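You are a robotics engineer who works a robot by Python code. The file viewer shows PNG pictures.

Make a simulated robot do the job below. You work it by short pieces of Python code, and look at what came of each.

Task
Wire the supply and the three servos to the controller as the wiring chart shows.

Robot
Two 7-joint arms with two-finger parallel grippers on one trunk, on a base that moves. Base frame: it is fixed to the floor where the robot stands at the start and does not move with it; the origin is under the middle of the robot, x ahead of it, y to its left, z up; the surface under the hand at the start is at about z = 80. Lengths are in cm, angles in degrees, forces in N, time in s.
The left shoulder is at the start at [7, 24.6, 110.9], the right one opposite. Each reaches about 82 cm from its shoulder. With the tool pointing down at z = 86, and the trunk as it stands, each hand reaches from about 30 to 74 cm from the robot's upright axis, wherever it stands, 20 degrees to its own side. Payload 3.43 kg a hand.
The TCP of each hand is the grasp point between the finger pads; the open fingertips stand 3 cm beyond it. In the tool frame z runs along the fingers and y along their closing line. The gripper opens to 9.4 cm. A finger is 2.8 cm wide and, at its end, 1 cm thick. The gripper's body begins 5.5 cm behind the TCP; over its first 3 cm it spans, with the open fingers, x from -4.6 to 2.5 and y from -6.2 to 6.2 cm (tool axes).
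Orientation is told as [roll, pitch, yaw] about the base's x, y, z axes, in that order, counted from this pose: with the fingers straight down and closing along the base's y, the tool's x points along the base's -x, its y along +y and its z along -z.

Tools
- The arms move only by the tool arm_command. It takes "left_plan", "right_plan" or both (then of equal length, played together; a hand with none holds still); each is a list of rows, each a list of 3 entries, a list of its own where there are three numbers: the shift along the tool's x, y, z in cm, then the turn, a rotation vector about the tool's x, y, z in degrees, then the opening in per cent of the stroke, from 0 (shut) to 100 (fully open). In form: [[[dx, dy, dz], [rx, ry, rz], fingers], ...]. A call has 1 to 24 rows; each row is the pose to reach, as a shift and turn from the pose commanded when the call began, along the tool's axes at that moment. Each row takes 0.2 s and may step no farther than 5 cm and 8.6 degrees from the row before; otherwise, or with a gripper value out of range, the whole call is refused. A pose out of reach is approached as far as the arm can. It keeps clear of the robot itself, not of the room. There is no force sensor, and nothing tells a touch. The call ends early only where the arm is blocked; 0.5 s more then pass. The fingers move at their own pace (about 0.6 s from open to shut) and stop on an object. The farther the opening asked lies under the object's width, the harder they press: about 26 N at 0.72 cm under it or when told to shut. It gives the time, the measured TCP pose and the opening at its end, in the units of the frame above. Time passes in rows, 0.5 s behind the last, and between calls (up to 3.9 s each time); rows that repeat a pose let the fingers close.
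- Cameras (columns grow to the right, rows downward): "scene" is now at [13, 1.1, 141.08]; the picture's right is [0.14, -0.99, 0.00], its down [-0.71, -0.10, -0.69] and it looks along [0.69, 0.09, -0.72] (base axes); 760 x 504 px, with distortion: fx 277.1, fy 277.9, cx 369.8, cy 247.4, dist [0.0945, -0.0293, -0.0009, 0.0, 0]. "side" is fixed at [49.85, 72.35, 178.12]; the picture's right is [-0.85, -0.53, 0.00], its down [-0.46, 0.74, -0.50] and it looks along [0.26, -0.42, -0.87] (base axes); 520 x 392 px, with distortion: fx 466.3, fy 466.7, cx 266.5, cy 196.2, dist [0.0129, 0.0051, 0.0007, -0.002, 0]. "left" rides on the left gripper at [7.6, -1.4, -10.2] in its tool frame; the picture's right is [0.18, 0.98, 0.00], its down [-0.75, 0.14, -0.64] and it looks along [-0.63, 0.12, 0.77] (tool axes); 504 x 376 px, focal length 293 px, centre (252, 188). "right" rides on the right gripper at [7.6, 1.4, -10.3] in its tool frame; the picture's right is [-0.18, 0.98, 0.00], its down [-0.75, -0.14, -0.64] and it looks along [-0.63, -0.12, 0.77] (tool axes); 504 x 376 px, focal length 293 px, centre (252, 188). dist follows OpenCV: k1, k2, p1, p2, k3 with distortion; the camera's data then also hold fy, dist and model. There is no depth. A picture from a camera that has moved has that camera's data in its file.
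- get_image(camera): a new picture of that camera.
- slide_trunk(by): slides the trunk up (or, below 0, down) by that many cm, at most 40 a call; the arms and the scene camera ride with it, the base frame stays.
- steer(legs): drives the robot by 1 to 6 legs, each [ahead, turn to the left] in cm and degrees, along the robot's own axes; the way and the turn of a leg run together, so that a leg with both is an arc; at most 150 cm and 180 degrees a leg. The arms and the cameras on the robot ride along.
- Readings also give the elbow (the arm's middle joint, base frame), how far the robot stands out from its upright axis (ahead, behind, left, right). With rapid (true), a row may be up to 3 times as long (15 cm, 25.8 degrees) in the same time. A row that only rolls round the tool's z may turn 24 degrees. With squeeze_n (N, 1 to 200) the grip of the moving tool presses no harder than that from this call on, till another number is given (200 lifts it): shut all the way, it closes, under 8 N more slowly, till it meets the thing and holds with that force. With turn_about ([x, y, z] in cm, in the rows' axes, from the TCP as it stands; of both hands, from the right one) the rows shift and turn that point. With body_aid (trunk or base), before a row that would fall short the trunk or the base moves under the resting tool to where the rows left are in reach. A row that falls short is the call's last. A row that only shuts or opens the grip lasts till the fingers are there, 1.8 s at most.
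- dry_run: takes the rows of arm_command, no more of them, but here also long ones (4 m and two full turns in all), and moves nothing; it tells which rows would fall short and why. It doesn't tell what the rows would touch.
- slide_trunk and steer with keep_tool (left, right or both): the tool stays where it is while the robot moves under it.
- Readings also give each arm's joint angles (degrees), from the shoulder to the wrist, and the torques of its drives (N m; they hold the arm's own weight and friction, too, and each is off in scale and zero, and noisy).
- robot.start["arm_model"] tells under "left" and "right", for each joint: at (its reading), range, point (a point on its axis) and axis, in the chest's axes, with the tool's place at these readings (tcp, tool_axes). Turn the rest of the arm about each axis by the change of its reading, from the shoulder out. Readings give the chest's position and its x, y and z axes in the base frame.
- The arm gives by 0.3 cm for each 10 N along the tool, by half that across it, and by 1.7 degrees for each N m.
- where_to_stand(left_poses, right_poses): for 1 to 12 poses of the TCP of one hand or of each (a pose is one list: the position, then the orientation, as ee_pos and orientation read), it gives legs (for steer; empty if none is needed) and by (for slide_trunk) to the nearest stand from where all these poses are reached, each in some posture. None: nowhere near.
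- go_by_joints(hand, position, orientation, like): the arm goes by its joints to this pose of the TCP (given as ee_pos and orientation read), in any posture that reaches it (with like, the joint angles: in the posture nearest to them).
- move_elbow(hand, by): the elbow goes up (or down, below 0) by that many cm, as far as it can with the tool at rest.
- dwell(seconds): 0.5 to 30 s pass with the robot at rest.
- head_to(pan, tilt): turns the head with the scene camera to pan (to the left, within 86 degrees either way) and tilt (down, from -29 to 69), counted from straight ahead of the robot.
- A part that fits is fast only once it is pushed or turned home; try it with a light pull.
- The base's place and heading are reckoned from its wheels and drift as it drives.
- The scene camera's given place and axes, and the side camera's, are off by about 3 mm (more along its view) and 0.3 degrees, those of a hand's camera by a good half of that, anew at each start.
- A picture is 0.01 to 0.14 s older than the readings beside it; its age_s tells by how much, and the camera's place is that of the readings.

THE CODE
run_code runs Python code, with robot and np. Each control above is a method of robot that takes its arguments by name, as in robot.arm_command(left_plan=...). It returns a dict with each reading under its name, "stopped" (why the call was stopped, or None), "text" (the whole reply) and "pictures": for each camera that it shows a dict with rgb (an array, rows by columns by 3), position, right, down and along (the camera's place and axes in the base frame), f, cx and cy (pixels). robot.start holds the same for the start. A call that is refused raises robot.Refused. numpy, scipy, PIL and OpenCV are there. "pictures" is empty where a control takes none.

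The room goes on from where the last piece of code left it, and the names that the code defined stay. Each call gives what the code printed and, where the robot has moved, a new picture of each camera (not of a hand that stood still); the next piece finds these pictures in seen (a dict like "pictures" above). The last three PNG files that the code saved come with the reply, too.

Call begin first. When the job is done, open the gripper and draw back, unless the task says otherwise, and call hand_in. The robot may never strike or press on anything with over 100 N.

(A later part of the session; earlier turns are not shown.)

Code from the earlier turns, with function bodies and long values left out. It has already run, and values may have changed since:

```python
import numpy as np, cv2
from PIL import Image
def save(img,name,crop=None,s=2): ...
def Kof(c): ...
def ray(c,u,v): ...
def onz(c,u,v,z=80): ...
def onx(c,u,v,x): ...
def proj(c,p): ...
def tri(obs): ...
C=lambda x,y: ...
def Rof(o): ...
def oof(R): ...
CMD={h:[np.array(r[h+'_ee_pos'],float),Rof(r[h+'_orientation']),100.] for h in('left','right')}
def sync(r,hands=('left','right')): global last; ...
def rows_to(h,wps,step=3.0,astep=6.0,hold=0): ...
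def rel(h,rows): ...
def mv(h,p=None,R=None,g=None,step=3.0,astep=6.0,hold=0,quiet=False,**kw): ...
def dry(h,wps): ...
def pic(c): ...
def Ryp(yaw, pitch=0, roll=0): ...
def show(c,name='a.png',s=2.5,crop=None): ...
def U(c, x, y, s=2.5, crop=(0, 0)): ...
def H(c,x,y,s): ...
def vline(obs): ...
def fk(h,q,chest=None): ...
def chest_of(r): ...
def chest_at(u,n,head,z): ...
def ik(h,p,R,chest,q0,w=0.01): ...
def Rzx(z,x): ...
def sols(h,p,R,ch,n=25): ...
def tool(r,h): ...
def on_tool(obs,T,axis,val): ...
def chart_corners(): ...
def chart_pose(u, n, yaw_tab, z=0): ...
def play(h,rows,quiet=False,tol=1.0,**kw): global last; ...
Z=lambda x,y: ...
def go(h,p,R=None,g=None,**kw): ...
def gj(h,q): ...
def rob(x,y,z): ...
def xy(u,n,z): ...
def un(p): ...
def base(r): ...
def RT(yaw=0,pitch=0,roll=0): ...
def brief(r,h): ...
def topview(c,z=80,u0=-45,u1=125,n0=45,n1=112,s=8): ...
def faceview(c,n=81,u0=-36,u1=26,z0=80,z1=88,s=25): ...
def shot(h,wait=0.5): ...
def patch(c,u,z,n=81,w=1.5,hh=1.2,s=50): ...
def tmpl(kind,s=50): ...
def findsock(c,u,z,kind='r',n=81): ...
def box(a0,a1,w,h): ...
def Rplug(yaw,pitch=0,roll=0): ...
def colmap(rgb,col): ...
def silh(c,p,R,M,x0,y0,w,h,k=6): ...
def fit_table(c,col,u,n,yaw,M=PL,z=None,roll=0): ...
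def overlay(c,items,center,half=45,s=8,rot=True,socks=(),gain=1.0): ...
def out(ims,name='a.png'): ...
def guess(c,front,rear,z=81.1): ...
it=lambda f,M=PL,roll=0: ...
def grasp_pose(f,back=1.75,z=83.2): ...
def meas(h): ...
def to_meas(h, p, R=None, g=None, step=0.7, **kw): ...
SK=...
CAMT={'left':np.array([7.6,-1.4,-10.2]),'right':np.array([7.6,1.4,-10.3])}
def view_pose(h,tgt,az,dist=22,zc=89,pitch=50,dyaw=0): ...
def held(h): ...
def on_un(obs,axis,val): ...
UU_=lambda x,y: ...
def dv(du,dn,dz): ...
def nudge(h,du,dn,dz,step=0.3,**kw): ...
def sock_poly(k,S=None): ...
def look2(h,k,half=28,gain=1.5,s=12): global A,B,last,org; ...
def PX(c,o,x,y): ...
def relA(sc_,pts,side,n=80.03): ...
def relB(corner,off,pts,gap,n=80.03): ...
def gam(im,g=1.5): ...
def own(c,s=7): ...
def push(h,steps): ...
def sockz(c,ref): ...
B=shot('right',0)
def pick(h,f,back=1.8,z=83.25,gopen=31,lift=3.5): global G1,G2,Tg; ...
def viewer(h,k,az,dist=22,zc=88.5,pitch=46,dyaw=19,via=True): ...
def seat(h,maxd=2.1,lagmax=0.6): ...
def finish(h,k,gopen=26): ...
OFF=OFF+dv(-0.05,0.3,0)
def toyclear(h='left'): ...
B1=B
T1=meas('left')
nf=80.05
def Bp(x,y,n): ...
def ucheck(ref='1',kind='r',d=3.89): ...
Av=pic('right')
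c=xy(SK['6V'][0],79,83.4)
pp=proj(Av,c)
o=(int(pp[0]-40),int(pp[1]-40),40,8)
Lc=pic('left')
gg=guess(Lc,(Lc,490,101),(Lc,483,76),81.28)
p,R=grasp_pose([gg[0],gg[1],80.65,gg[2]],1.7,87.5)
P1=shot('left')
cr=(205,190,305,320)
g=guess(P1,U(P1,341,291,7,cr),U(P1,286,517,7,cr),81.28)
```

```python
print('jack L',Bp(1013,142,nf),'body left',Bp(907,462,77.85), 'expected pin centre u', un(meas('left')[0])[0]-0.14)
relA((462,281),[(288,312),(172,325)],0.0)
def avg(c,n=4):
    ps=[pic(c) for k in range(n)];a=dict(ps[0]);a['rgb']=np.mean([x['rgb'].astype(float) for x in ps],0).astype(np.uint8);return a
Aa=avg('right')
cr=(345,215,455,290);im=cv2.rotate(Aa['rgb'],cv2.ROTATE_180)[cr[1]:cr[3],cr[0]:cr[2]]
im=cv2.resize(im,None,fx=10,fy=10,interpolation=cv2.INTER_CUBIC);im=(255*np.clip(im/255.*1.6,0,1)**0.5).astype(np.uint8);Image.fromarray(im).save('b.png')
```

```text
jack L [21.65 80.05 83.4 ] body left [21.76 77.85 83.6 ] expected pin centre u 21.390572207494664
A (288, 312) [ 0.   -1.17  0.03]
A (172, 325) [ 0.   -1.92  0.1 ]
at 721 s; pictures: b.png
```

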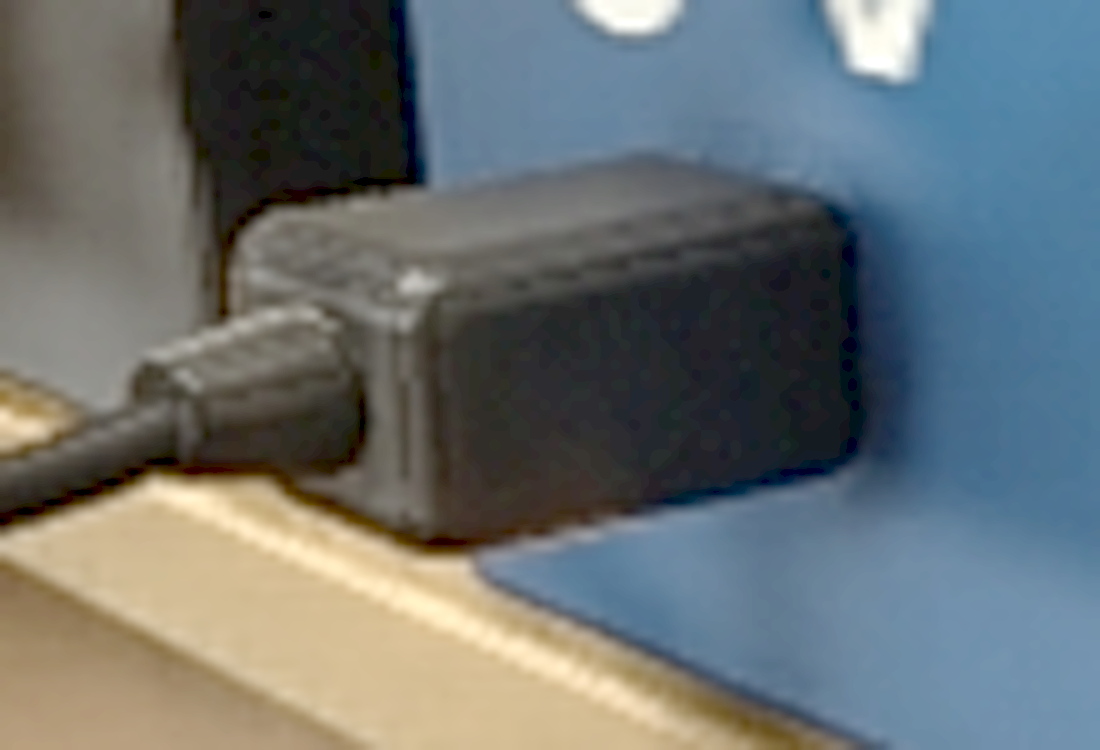

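```python
nudge('left',-0.05,0.7,0.0,step=0.2)
look2('left','SUP',half=28,gain=1.8)
def z2(c,cr=(235,170,285,225),s=12):
    im=cv2.rotate(c['rgb'],cv2.ROTATE_180)[cr[1]:cr[3],cr[0]:cr[2]]
    im=cv2.resize(im,None,fx=s,fy=s,interpolation=cv2.INTER_CUBIC);return (255*np.clip(im/255.*1.3,0,1)**0.6).astype(np.uint8)
out([z2(B1),z2(avg('left'))],'b.png')
for c,T in((B1,T1),(B,meas('left'))): print(T[1].T@(np.array(c['position'])-T[0]))
```

```text
left t 722.4 unz [21.28 76.74 85.9 ] ori [0.0, 0.0, 7.2] gap 1.32 elbow [ 36.  68. 134.] q [115.  -0.  18.  95. -31. -31.  71.] None
TCP [21.28 76.74 85.9 ] [0.0, 0.0, 7.2] tip (model) [21.27 79.64 83.25] gap 1.32 tq [13.42, 0.62, 2.08, -3.12, 0.05, -0.01, -0.03]
[  7.68  -1.37 -10.4 ]
[  7.6   -1.39 -10.19]
at 723 s; pictures: scene, left, side, a.png, b.png
```

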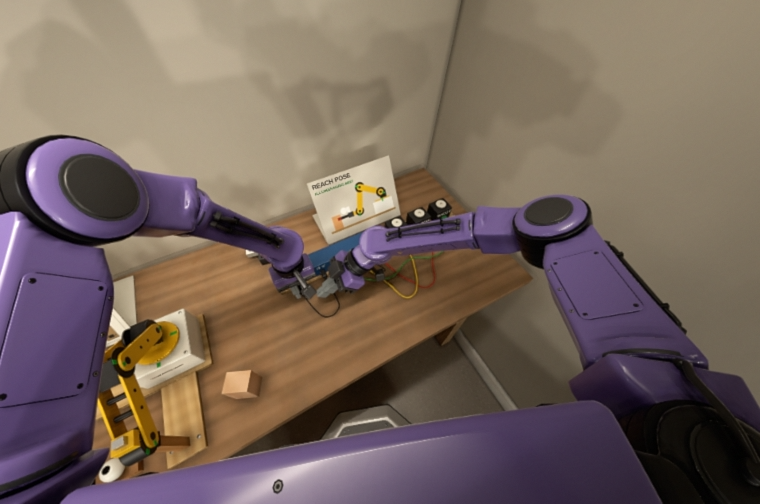

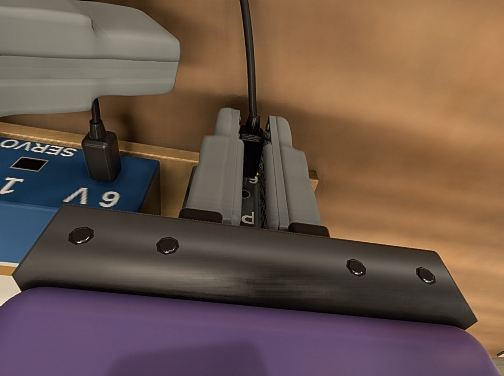

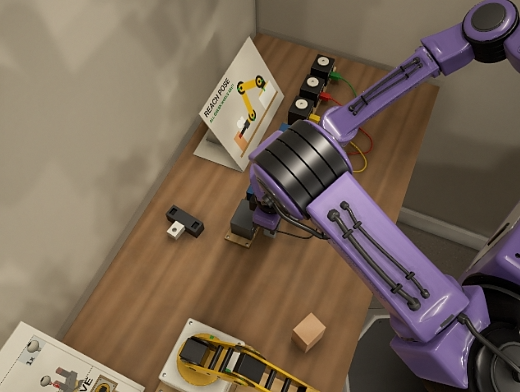

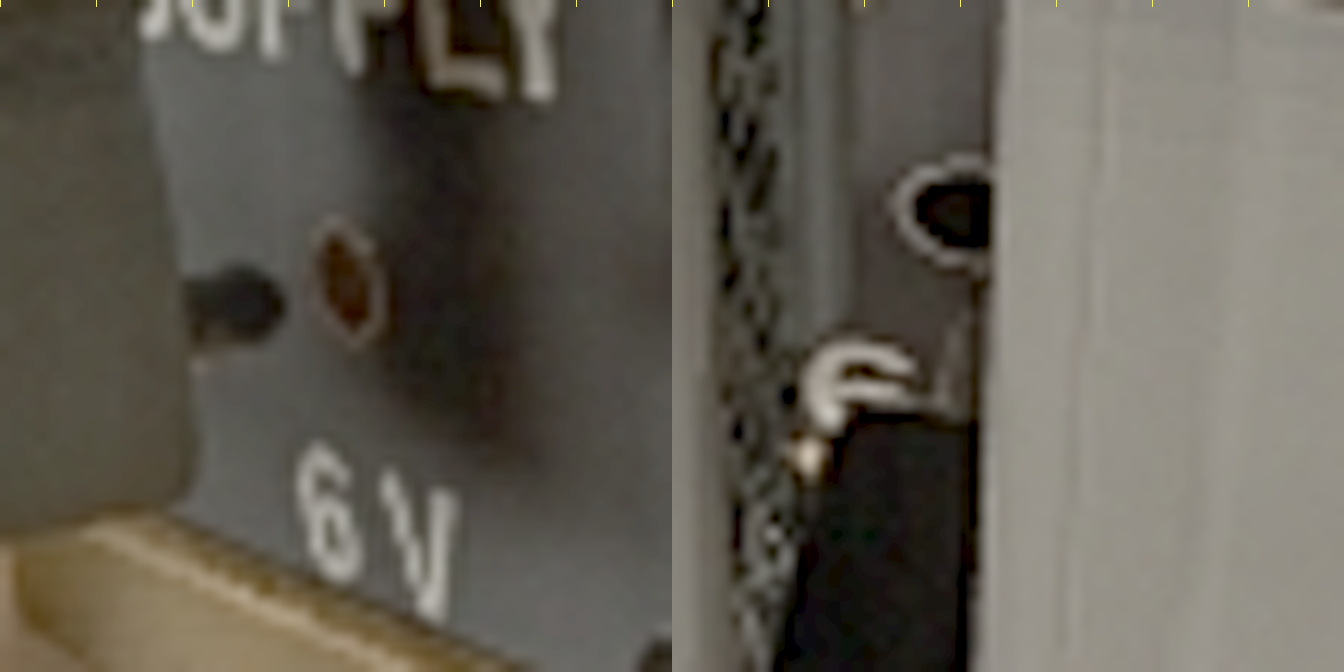

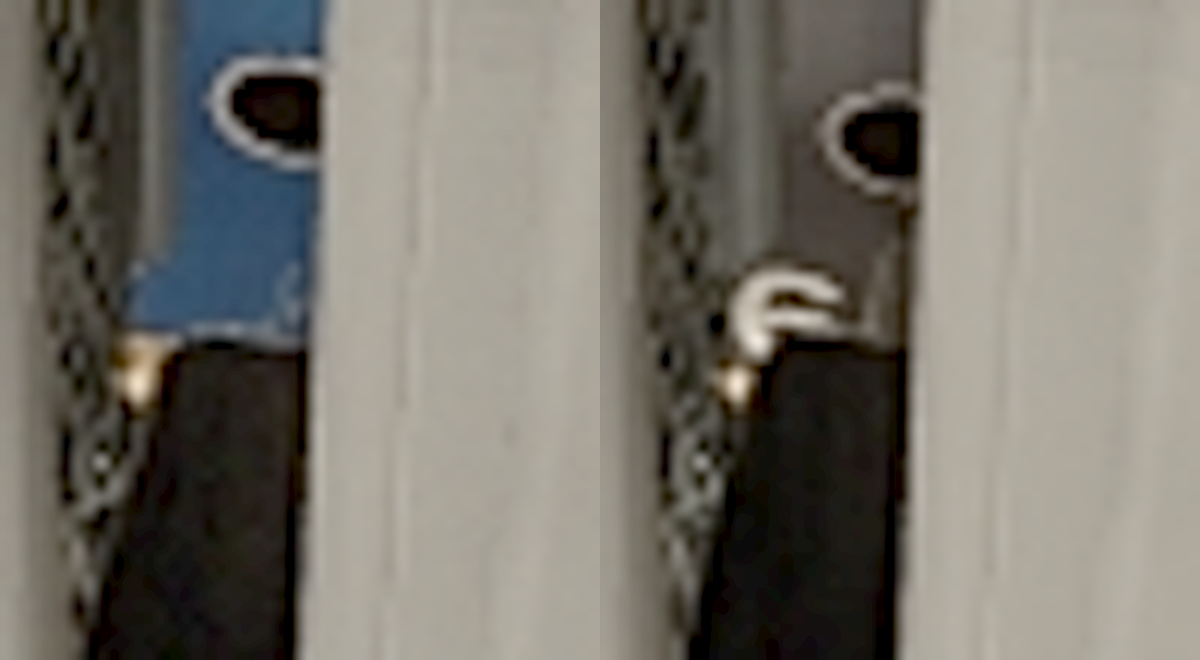

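```python
j=Bp(897,208,nf);b=Bp(835,440,78.35);pn=Bp(938,370,79.05);print(j,b,pn,'offset by body',(b[0]-0.64)-(j[0]-0.36),'by pin',(pn[0]-0.25)-(j[0]-0.36))
relA((347,282),[(286,303),(188,315)],-0.3)
nudge('left',0.31,0.3,0.0,step=0.2)
look2('left','SUP',half=28,gain=1.8)
```

```text
[21.81 80.05 83.41] [21.78 78.35 83.78] [21.44 79.05 83.48] offset by body -0.30618839479526727 by pin -0.25958164304361375
A (286, 303) [-0.3  -0.59  0.03]
A (188, 315) [-0.3  -1.23  0.08]
left t 723.9 unz [21.57 77.15 85.77] ori [0.0, 0.0, 7.3] gap 1.32 elbow [ 36.  68. 134.] q [115.   0.  18.  94. -31. -31.  71.] None
TCP [21.57 77.14 85.77] [0.0, 0.0, 7.3] tip (model) [21.57 80.04 83.12] gap 1.32 tq [13.18, 0.76, 2.44, -3.07, 0.05, 0.03, -0.04]
at 724 s; pictures: scene, left, side, a.png
```

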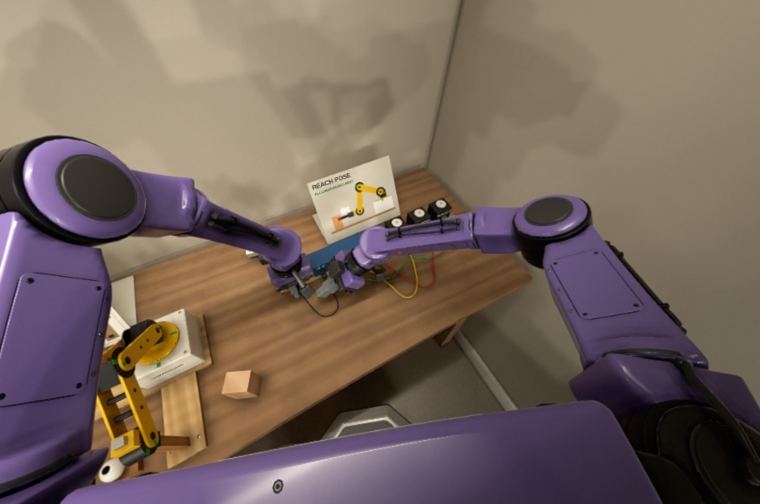

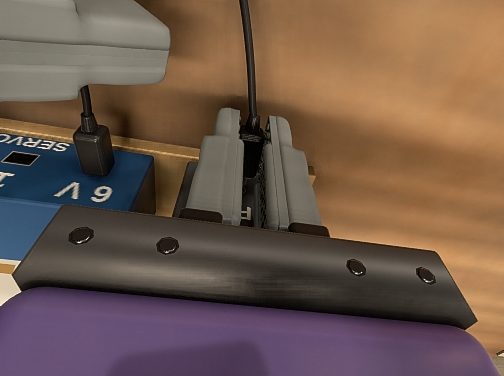

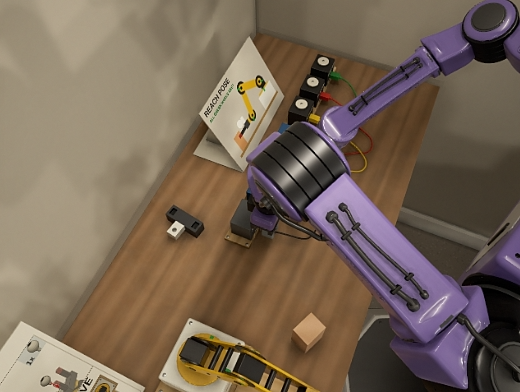

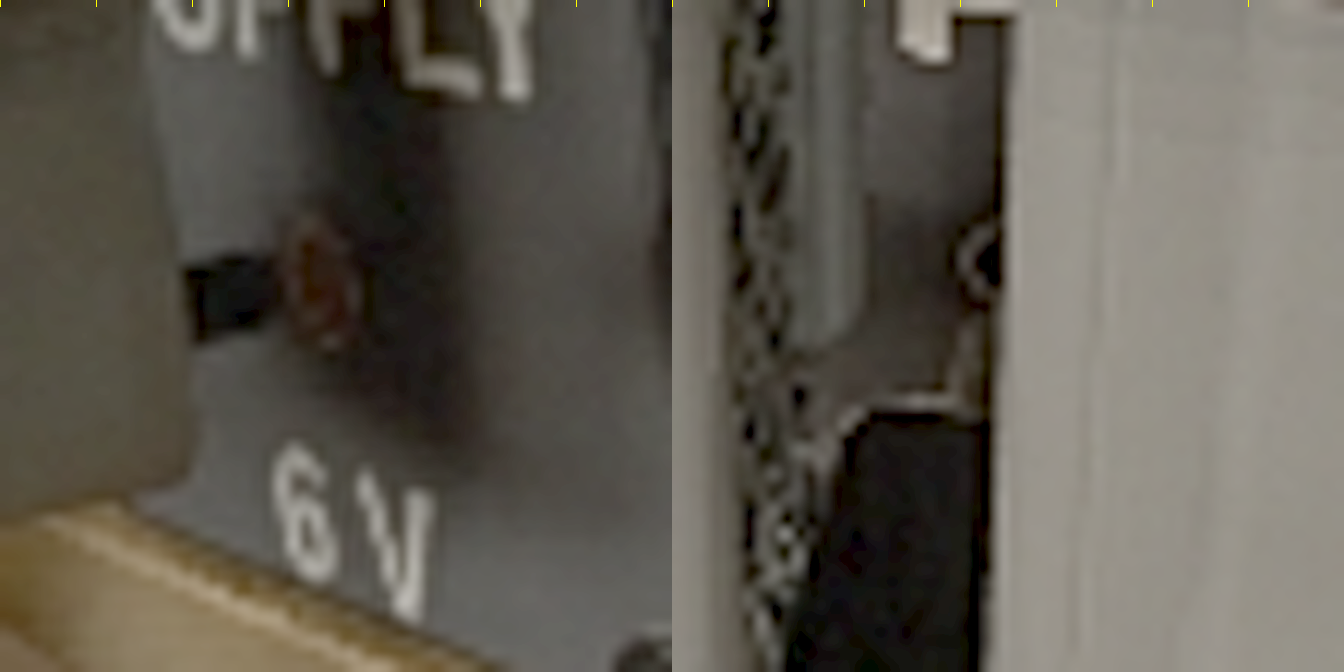

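```python
j=Bp(961,262,nf);b=Bp(846,440,78.8);pn=Bp(950,370,79.5);print(j,b,pn,'offset by body',(b[0]-0.64)-(j[0]-0.36),'by pin',(pn[0]-0.25)-(j[0]-0.36))
relA((321,283),[(288,290),(190,305)],0.0)
push('left',[0.3,0.3])
look2('left','SUP',half=28,gain=2)
```

```text
[21.75 80.05 83.37] [22.06 78.8  83.52] [21.7  79.5  83.24] offset by body 0.03178859346953189 by pin 0.06582101783791927
A (288, 290) [ 0.   -0.22 -0.  ]
A (190, 305) [ 0.   -0.88  0.03]
cmd [21.59 77.3  86.  ] meas [21.56 77.25 85.92] [0.0, 0.0, 7.2] tq [12.27, 1.7, 2.18, -3.18, -0.01, 0.07, -0.02] 1.32
cmd [21.59 77.6  86.  ] meas [21.64 77.55 85.74] [0.1, 0.3, 7.2] tq [14.4, 2.6, 1.61, -4.12, -0.4, 0.21, -0.01] 1.32
TCP [21.64 77.55 85.74] [0.0, 0.2, 7.2] tip (model) [21.63 80.44 83.08] gap 1.32 tq [14.34, 2.5, 1.24, -4.55, -0.26, -0.03, 0.07]
at 727 s; pictures: scene, left, side, a.png
```

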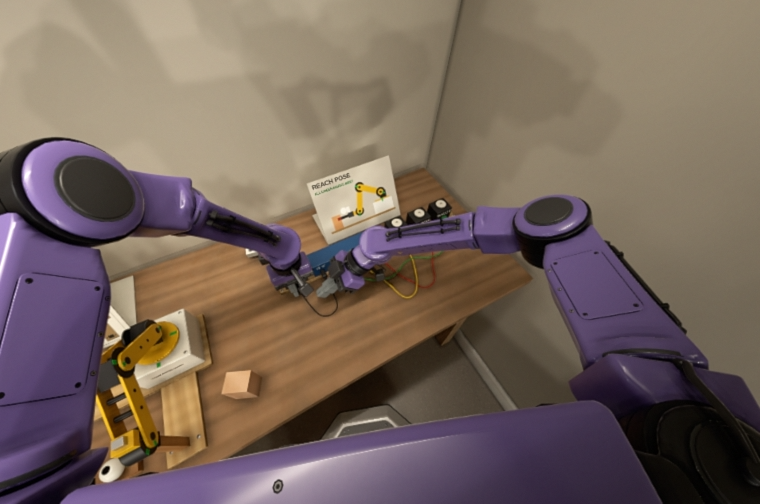

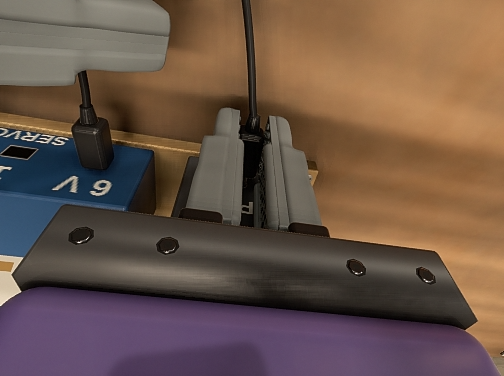

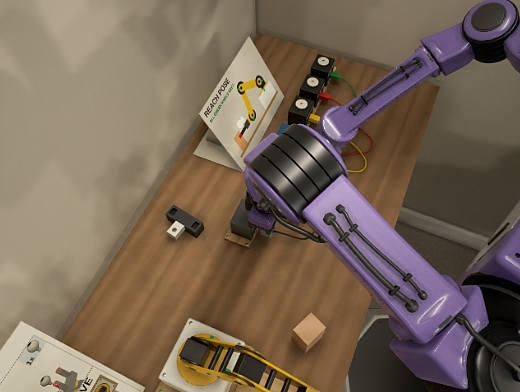

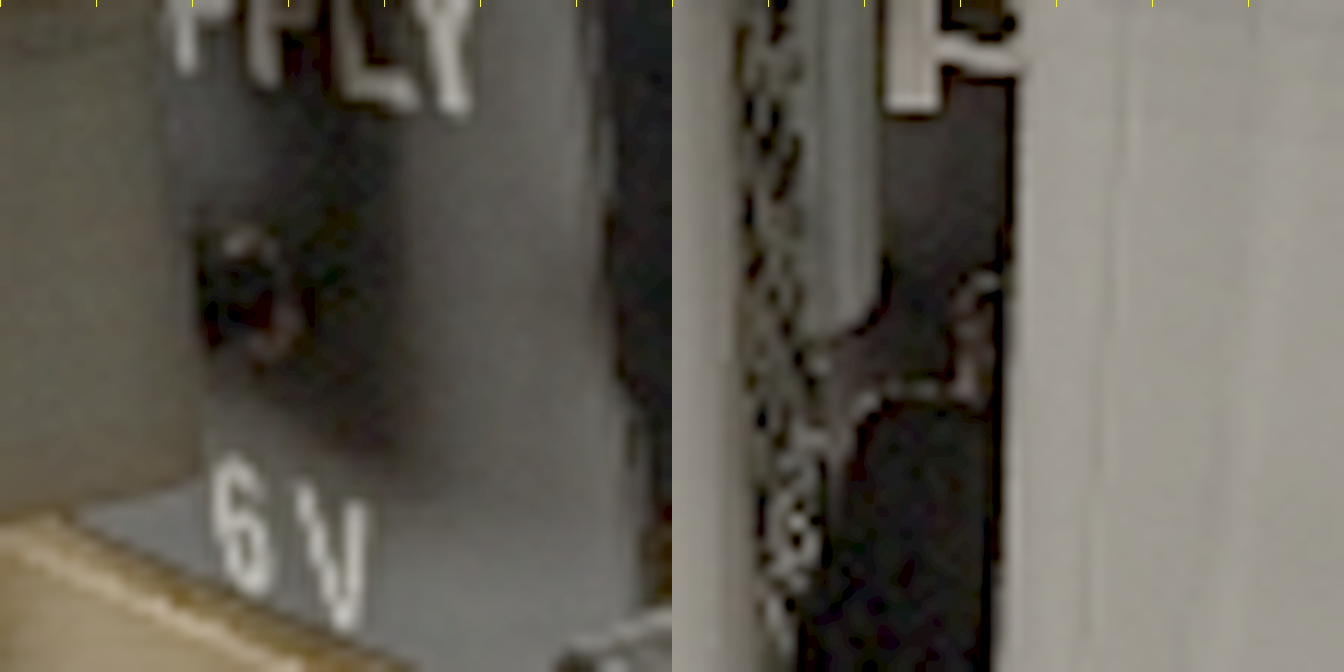

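```python
def push(h,steps):
    for d in steps:
        r=nudge(h,0,d,0,step=0.15,quiet=True,tol=2.5)
        print('cmd',un(CMD[h][0]),'meas',un(r[h+'_ee_pos']),r[h+'_orientation'],'tq',r[h+'_joint torques'],r[h+'_finger_gap'])
nudge('left',-0.03,0,0,quiet=True)
push('left',[0.3,0.3,0.3,0.3,0.3])
look2('left','SUP',half=28,gain=2)
```

```text
cmd [21.56 77.9  86.  ] meas [21.63 77.78 85.84] [0.1, 0.3, 7.2] tq [15.11, 2.71, 1.69, -5.77, -0.52, 0.21, 0.01] 1.32
cmd [21.56 78.2  86.  ] meas [21.55 77.95 85.7 ] [0.0, 0.7, 7.2] tq [17.2, 3.74, 1.27, -7.97, -1.11, 0.35, -0.08] 1.32
cmd [21.56 78.5  86.  ] meas [21.64 78.19 85.87] [-0.1, 0.7, 7.1] tq [18.0, 2.66, 0.47, -7.52, -1.21, 0.38, 0.02] 1.32
cmd [21.56 78.8  86.  ] meas [21.55 78.35 85.83] [0.0, 0.6, 7.2] tq [16.54, 2.88, 0.78, -8.49, -1.15, 0.42, -0.09] 1.32
cmd [21.56 79.1  86.  ] meas [21.55 78.37 85.85] [0.0, 1.0, 7.2] tq [18.35, 4.39, -0.31, -11.07, -2.13, 0.87, 0.01] 1.32
TCP [21.55 78.37 85.85] [0.0, 1.1, 7.2] tip (model) [21.54 81.22 83.14] gap 1.32 tq [18.92, 4.53, -0.35, -10.75, -2.2, 0.81, 0.02]
at 732 s; pictures: scene, left, side, a.png
```

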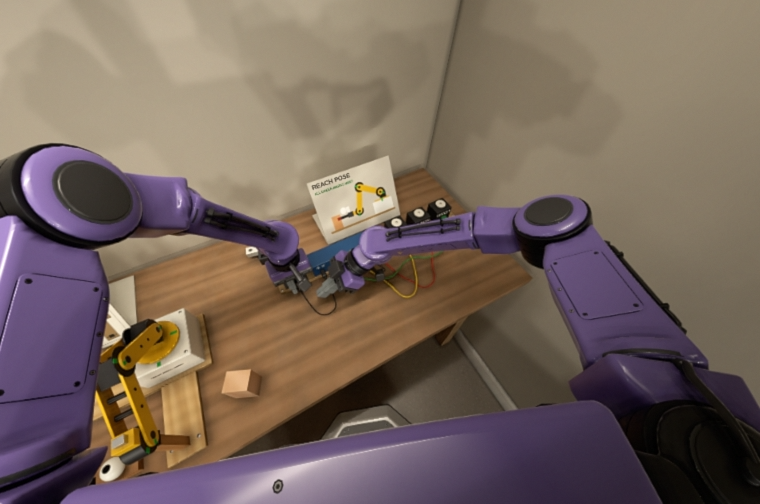

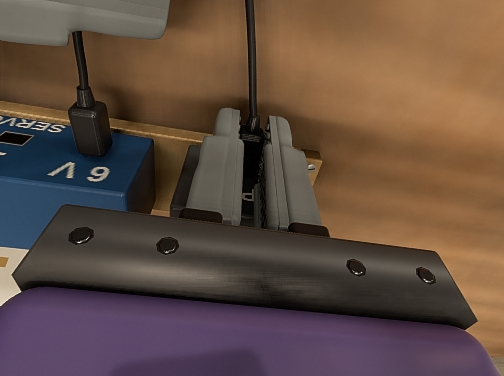

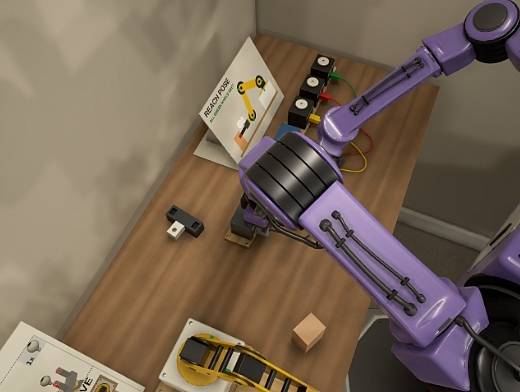

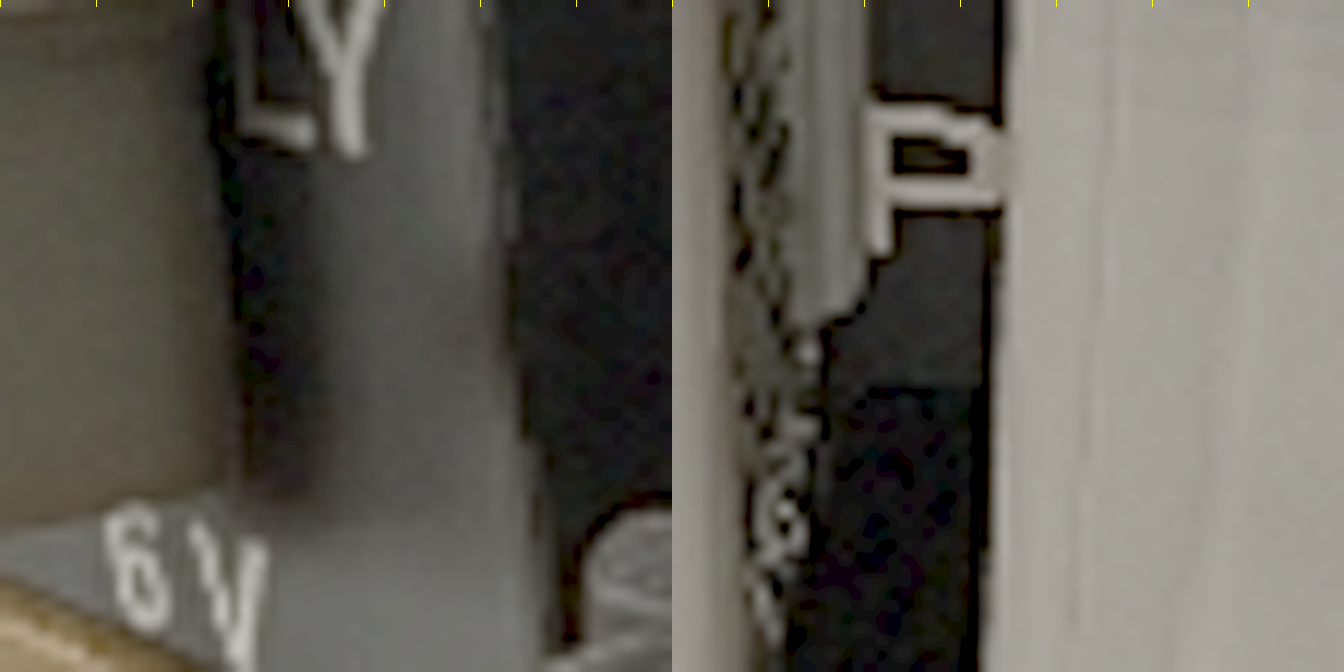

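```python
push('left',[0.3,-0.6])
finish('left','SUP',gopen=26)
```

```text
cmd [21.56 79.4  86.  ] meas [21.55 78.38 85.86] [0.1, 1.3, 7.0] tq [19.01, 5.48, -0.77, -12.36, -2.64, 1.04, -0.06] 1.32
cmd [21.56 78.8  86.  ] meas [21.54 78.37 85.84] [0.0, 0.9, 7.3] tq [17.61, 2.47, 0.77, -7.98, -1.47, 0.61, 0.04] 1.32
cmd [21.56 78.05 86.  ] meas [21.55 78.31 85.81] [-0.1, -0.2, 7.3] tq [13.12, 0.24, 2.54, -1.19, 0.47, -0.28, 0.07] 1.32
cmd [21.56 78.95 86.  ] meas [21.56 78.35 85.84] [0.0, 0.7, 7.1] tq [17.09, 4.21, 0.07, -8.46, -1.54, 0.39, -0.02] 1.32
cmd [21.56 78.3  86.  ] meas [21.56 78.33 85.82] [-0.1, 0.4, 7.2] tq [14.65, 1.29, 1.75, -4.13, -0.27, 0.07, 0.02] 1.32
left t 741.4 unz [21.66 77.19 91.96] ori [-0.3, -0.1, 7.3] gap 2.49 elbow [ 38.  66. 138.] q [125.   4.  20. 100. -28. -37.  71.] None
at 742 s; pictures: scene, left, side, a.png
```

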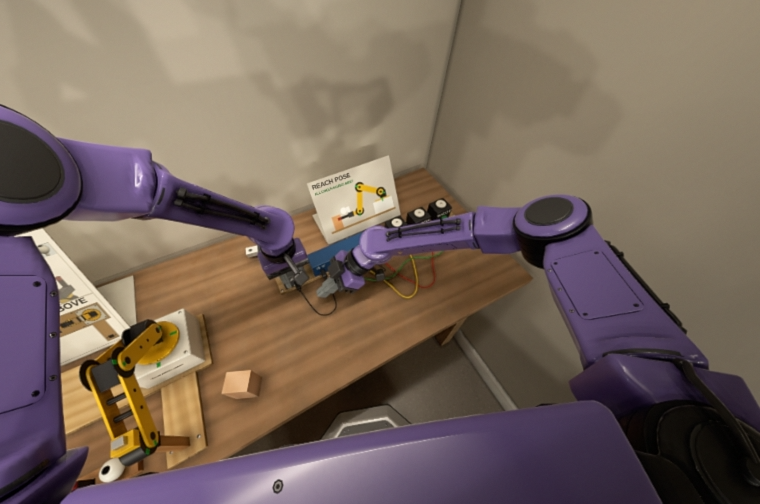

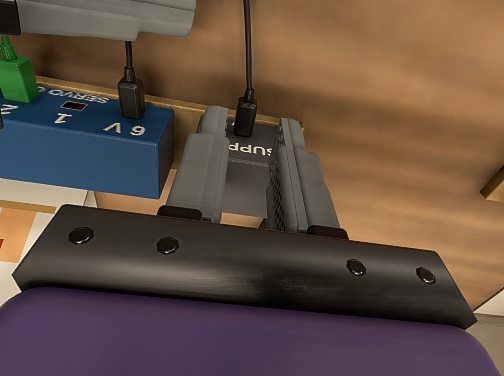

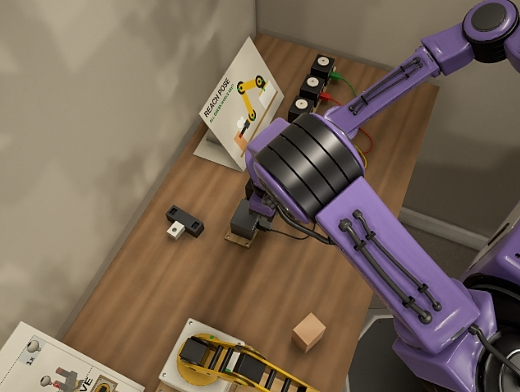

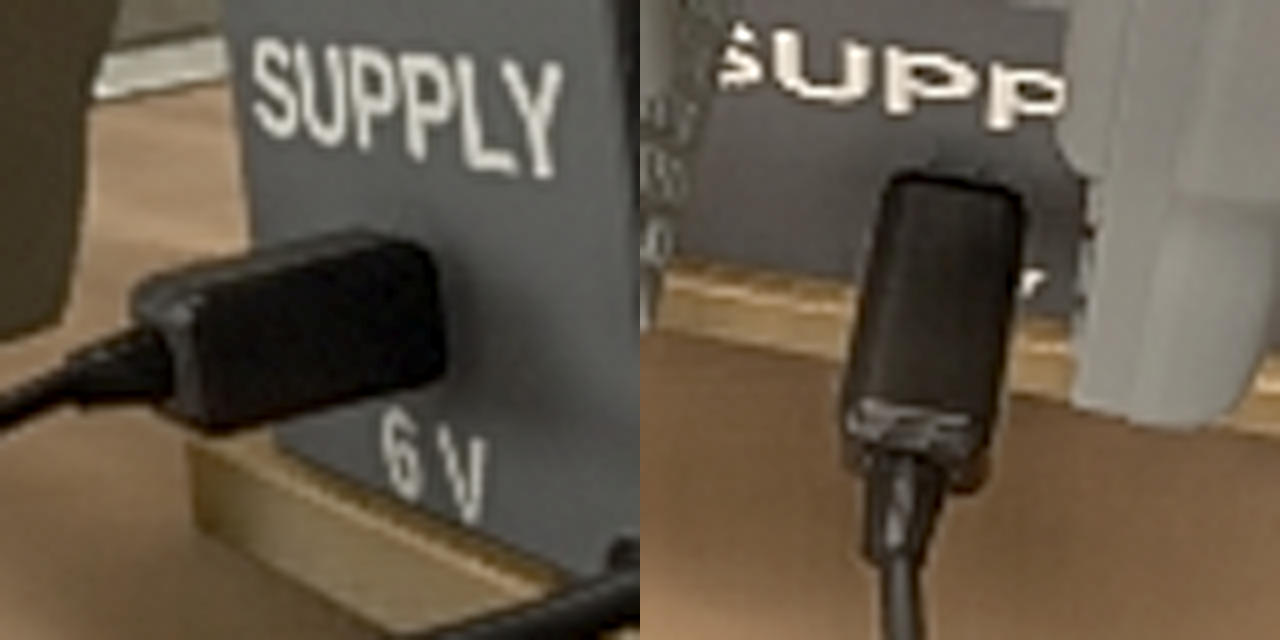

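```python
go('right',CMD['right'][0]+dv(-6,-3,7),None,0,step=2)
go('right',xy(-12,66,100),RT(60,25),0)
def graze(h,ucam,zt=92,pitch=15,yaw=-90,n=80.0,g=100):
    R=RT(yaw,pitch);off=un(OFF+R@CAMT[h])
    return xy(ucam-off[0],n-off[1],zt),R
p,R=graze('left',29)
print(un(p))
go('left',p+[0,0,3],R,100);go('left',p,R,100,step=1.5);print(toyclear())
robot.dwell(seconds=0.5)
Gz=avg('left');print(un(Gz['position']))
out([overlay(Gz,[],xy(SK[k][0],79.6,83.5),22,12,gain=1.8) for k in('SUP','6V')])
show(Gz,'b.png',2)
```

```text
right t 743.3 unz [ 8.89 69.34 93.99] ori [0.0, -46.1, 88.2] gap 0.0 elbow [-22.  44. 124.] q [ 94.  34.  57.  98. -26. -38. -69.] None
right t 745.4 unz [-11.94  65.97 100.08] ori [0.0, -25.0, 67.2] gap 0.0 elbow [-26.  33. 134.] q [128.  51.  32. 107. -36. -49. -43.] None
[19.02 81.4  92.  ]
left t 749.1 unz [19.14 81.34 94.9 ] ori [0.2, -15.1, -82.8] gap 9.39 elbow [ 49.  70. 132.] q [112.  30.  43.  96. -51. -47. -11.] None
left t 749.9 unz [18.95 81.35 91.93] ori [0.1, -15.1, -82.7] gap 9.39 elbow [ 48.  70. 130.] q [109.  28.  42.  94. -53. -43. -12.] None
17.2
[29.12 79.99 99.89]
at 750 s; pictures: scene, right, left, side, a.png, b.png
```

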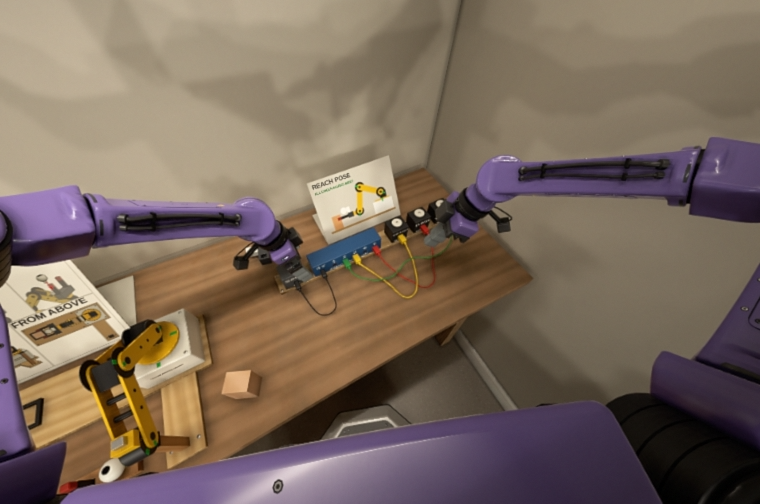

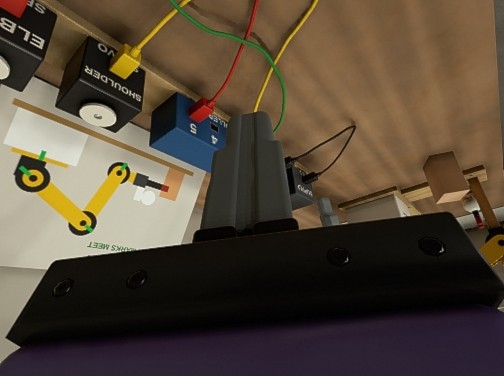

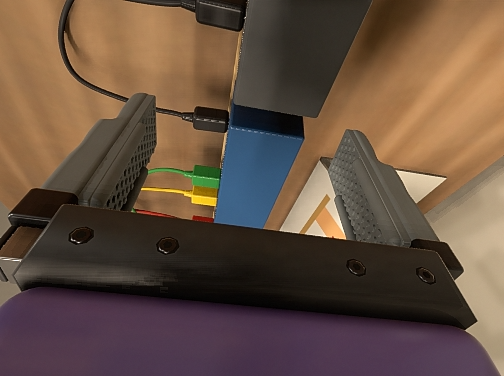

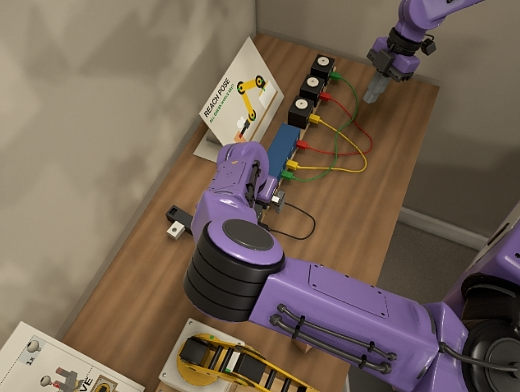

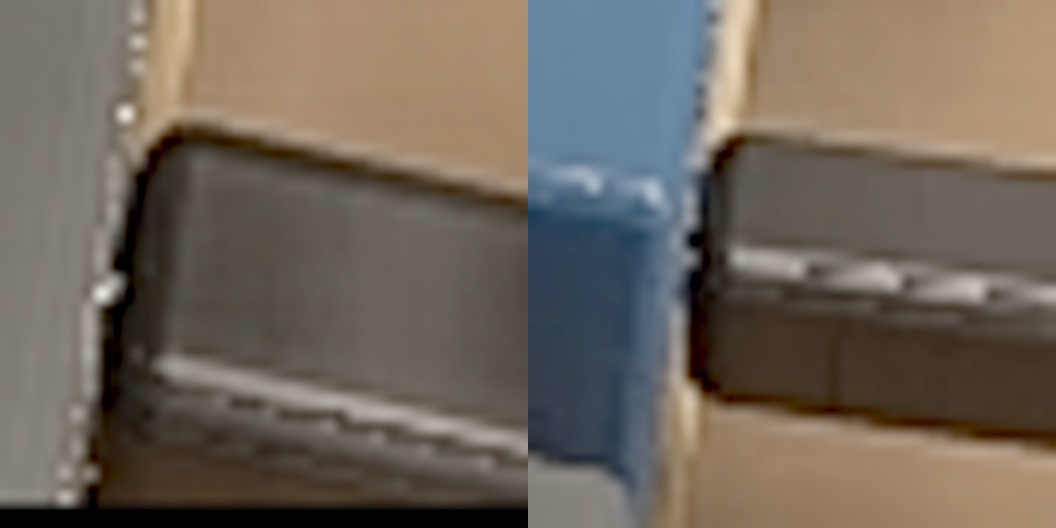

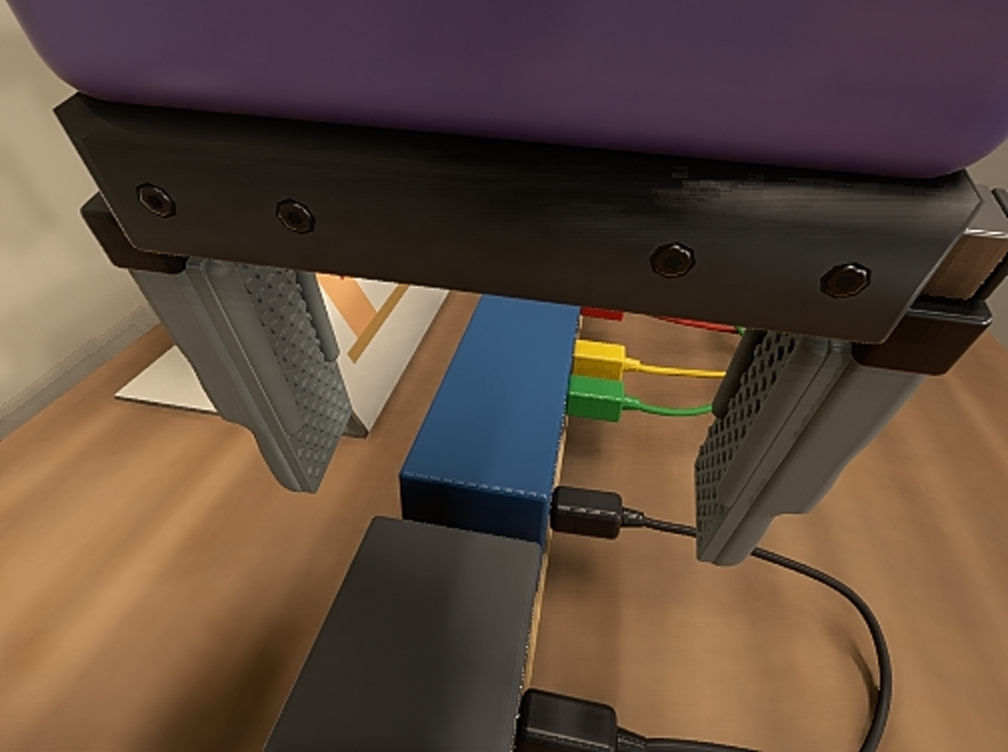

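```python
ims=[]
for k in('SUP','6V','2'):
    p,R=graze('left',SK[k][0]+9.5,zt=91.3,n=79.8)
    go('left',p,R,100,step=2,quiet=True);robot.dwell(seconds=0.5)
    Gz=avg('left');ims.append(overlay(Gz,[],xy(SK[k][0],79.0,83.5),30,8,gain=1.8));print(un(Gz['position']),toyclear())
out(ims)
```

```text
[30.85 79.73 99.16] 16.1
[23.33 79.71 98.99] 18.1
[16.14 79.88 99.24] 18.8
at 755 s; pictures: scene, left, side, a.png
```

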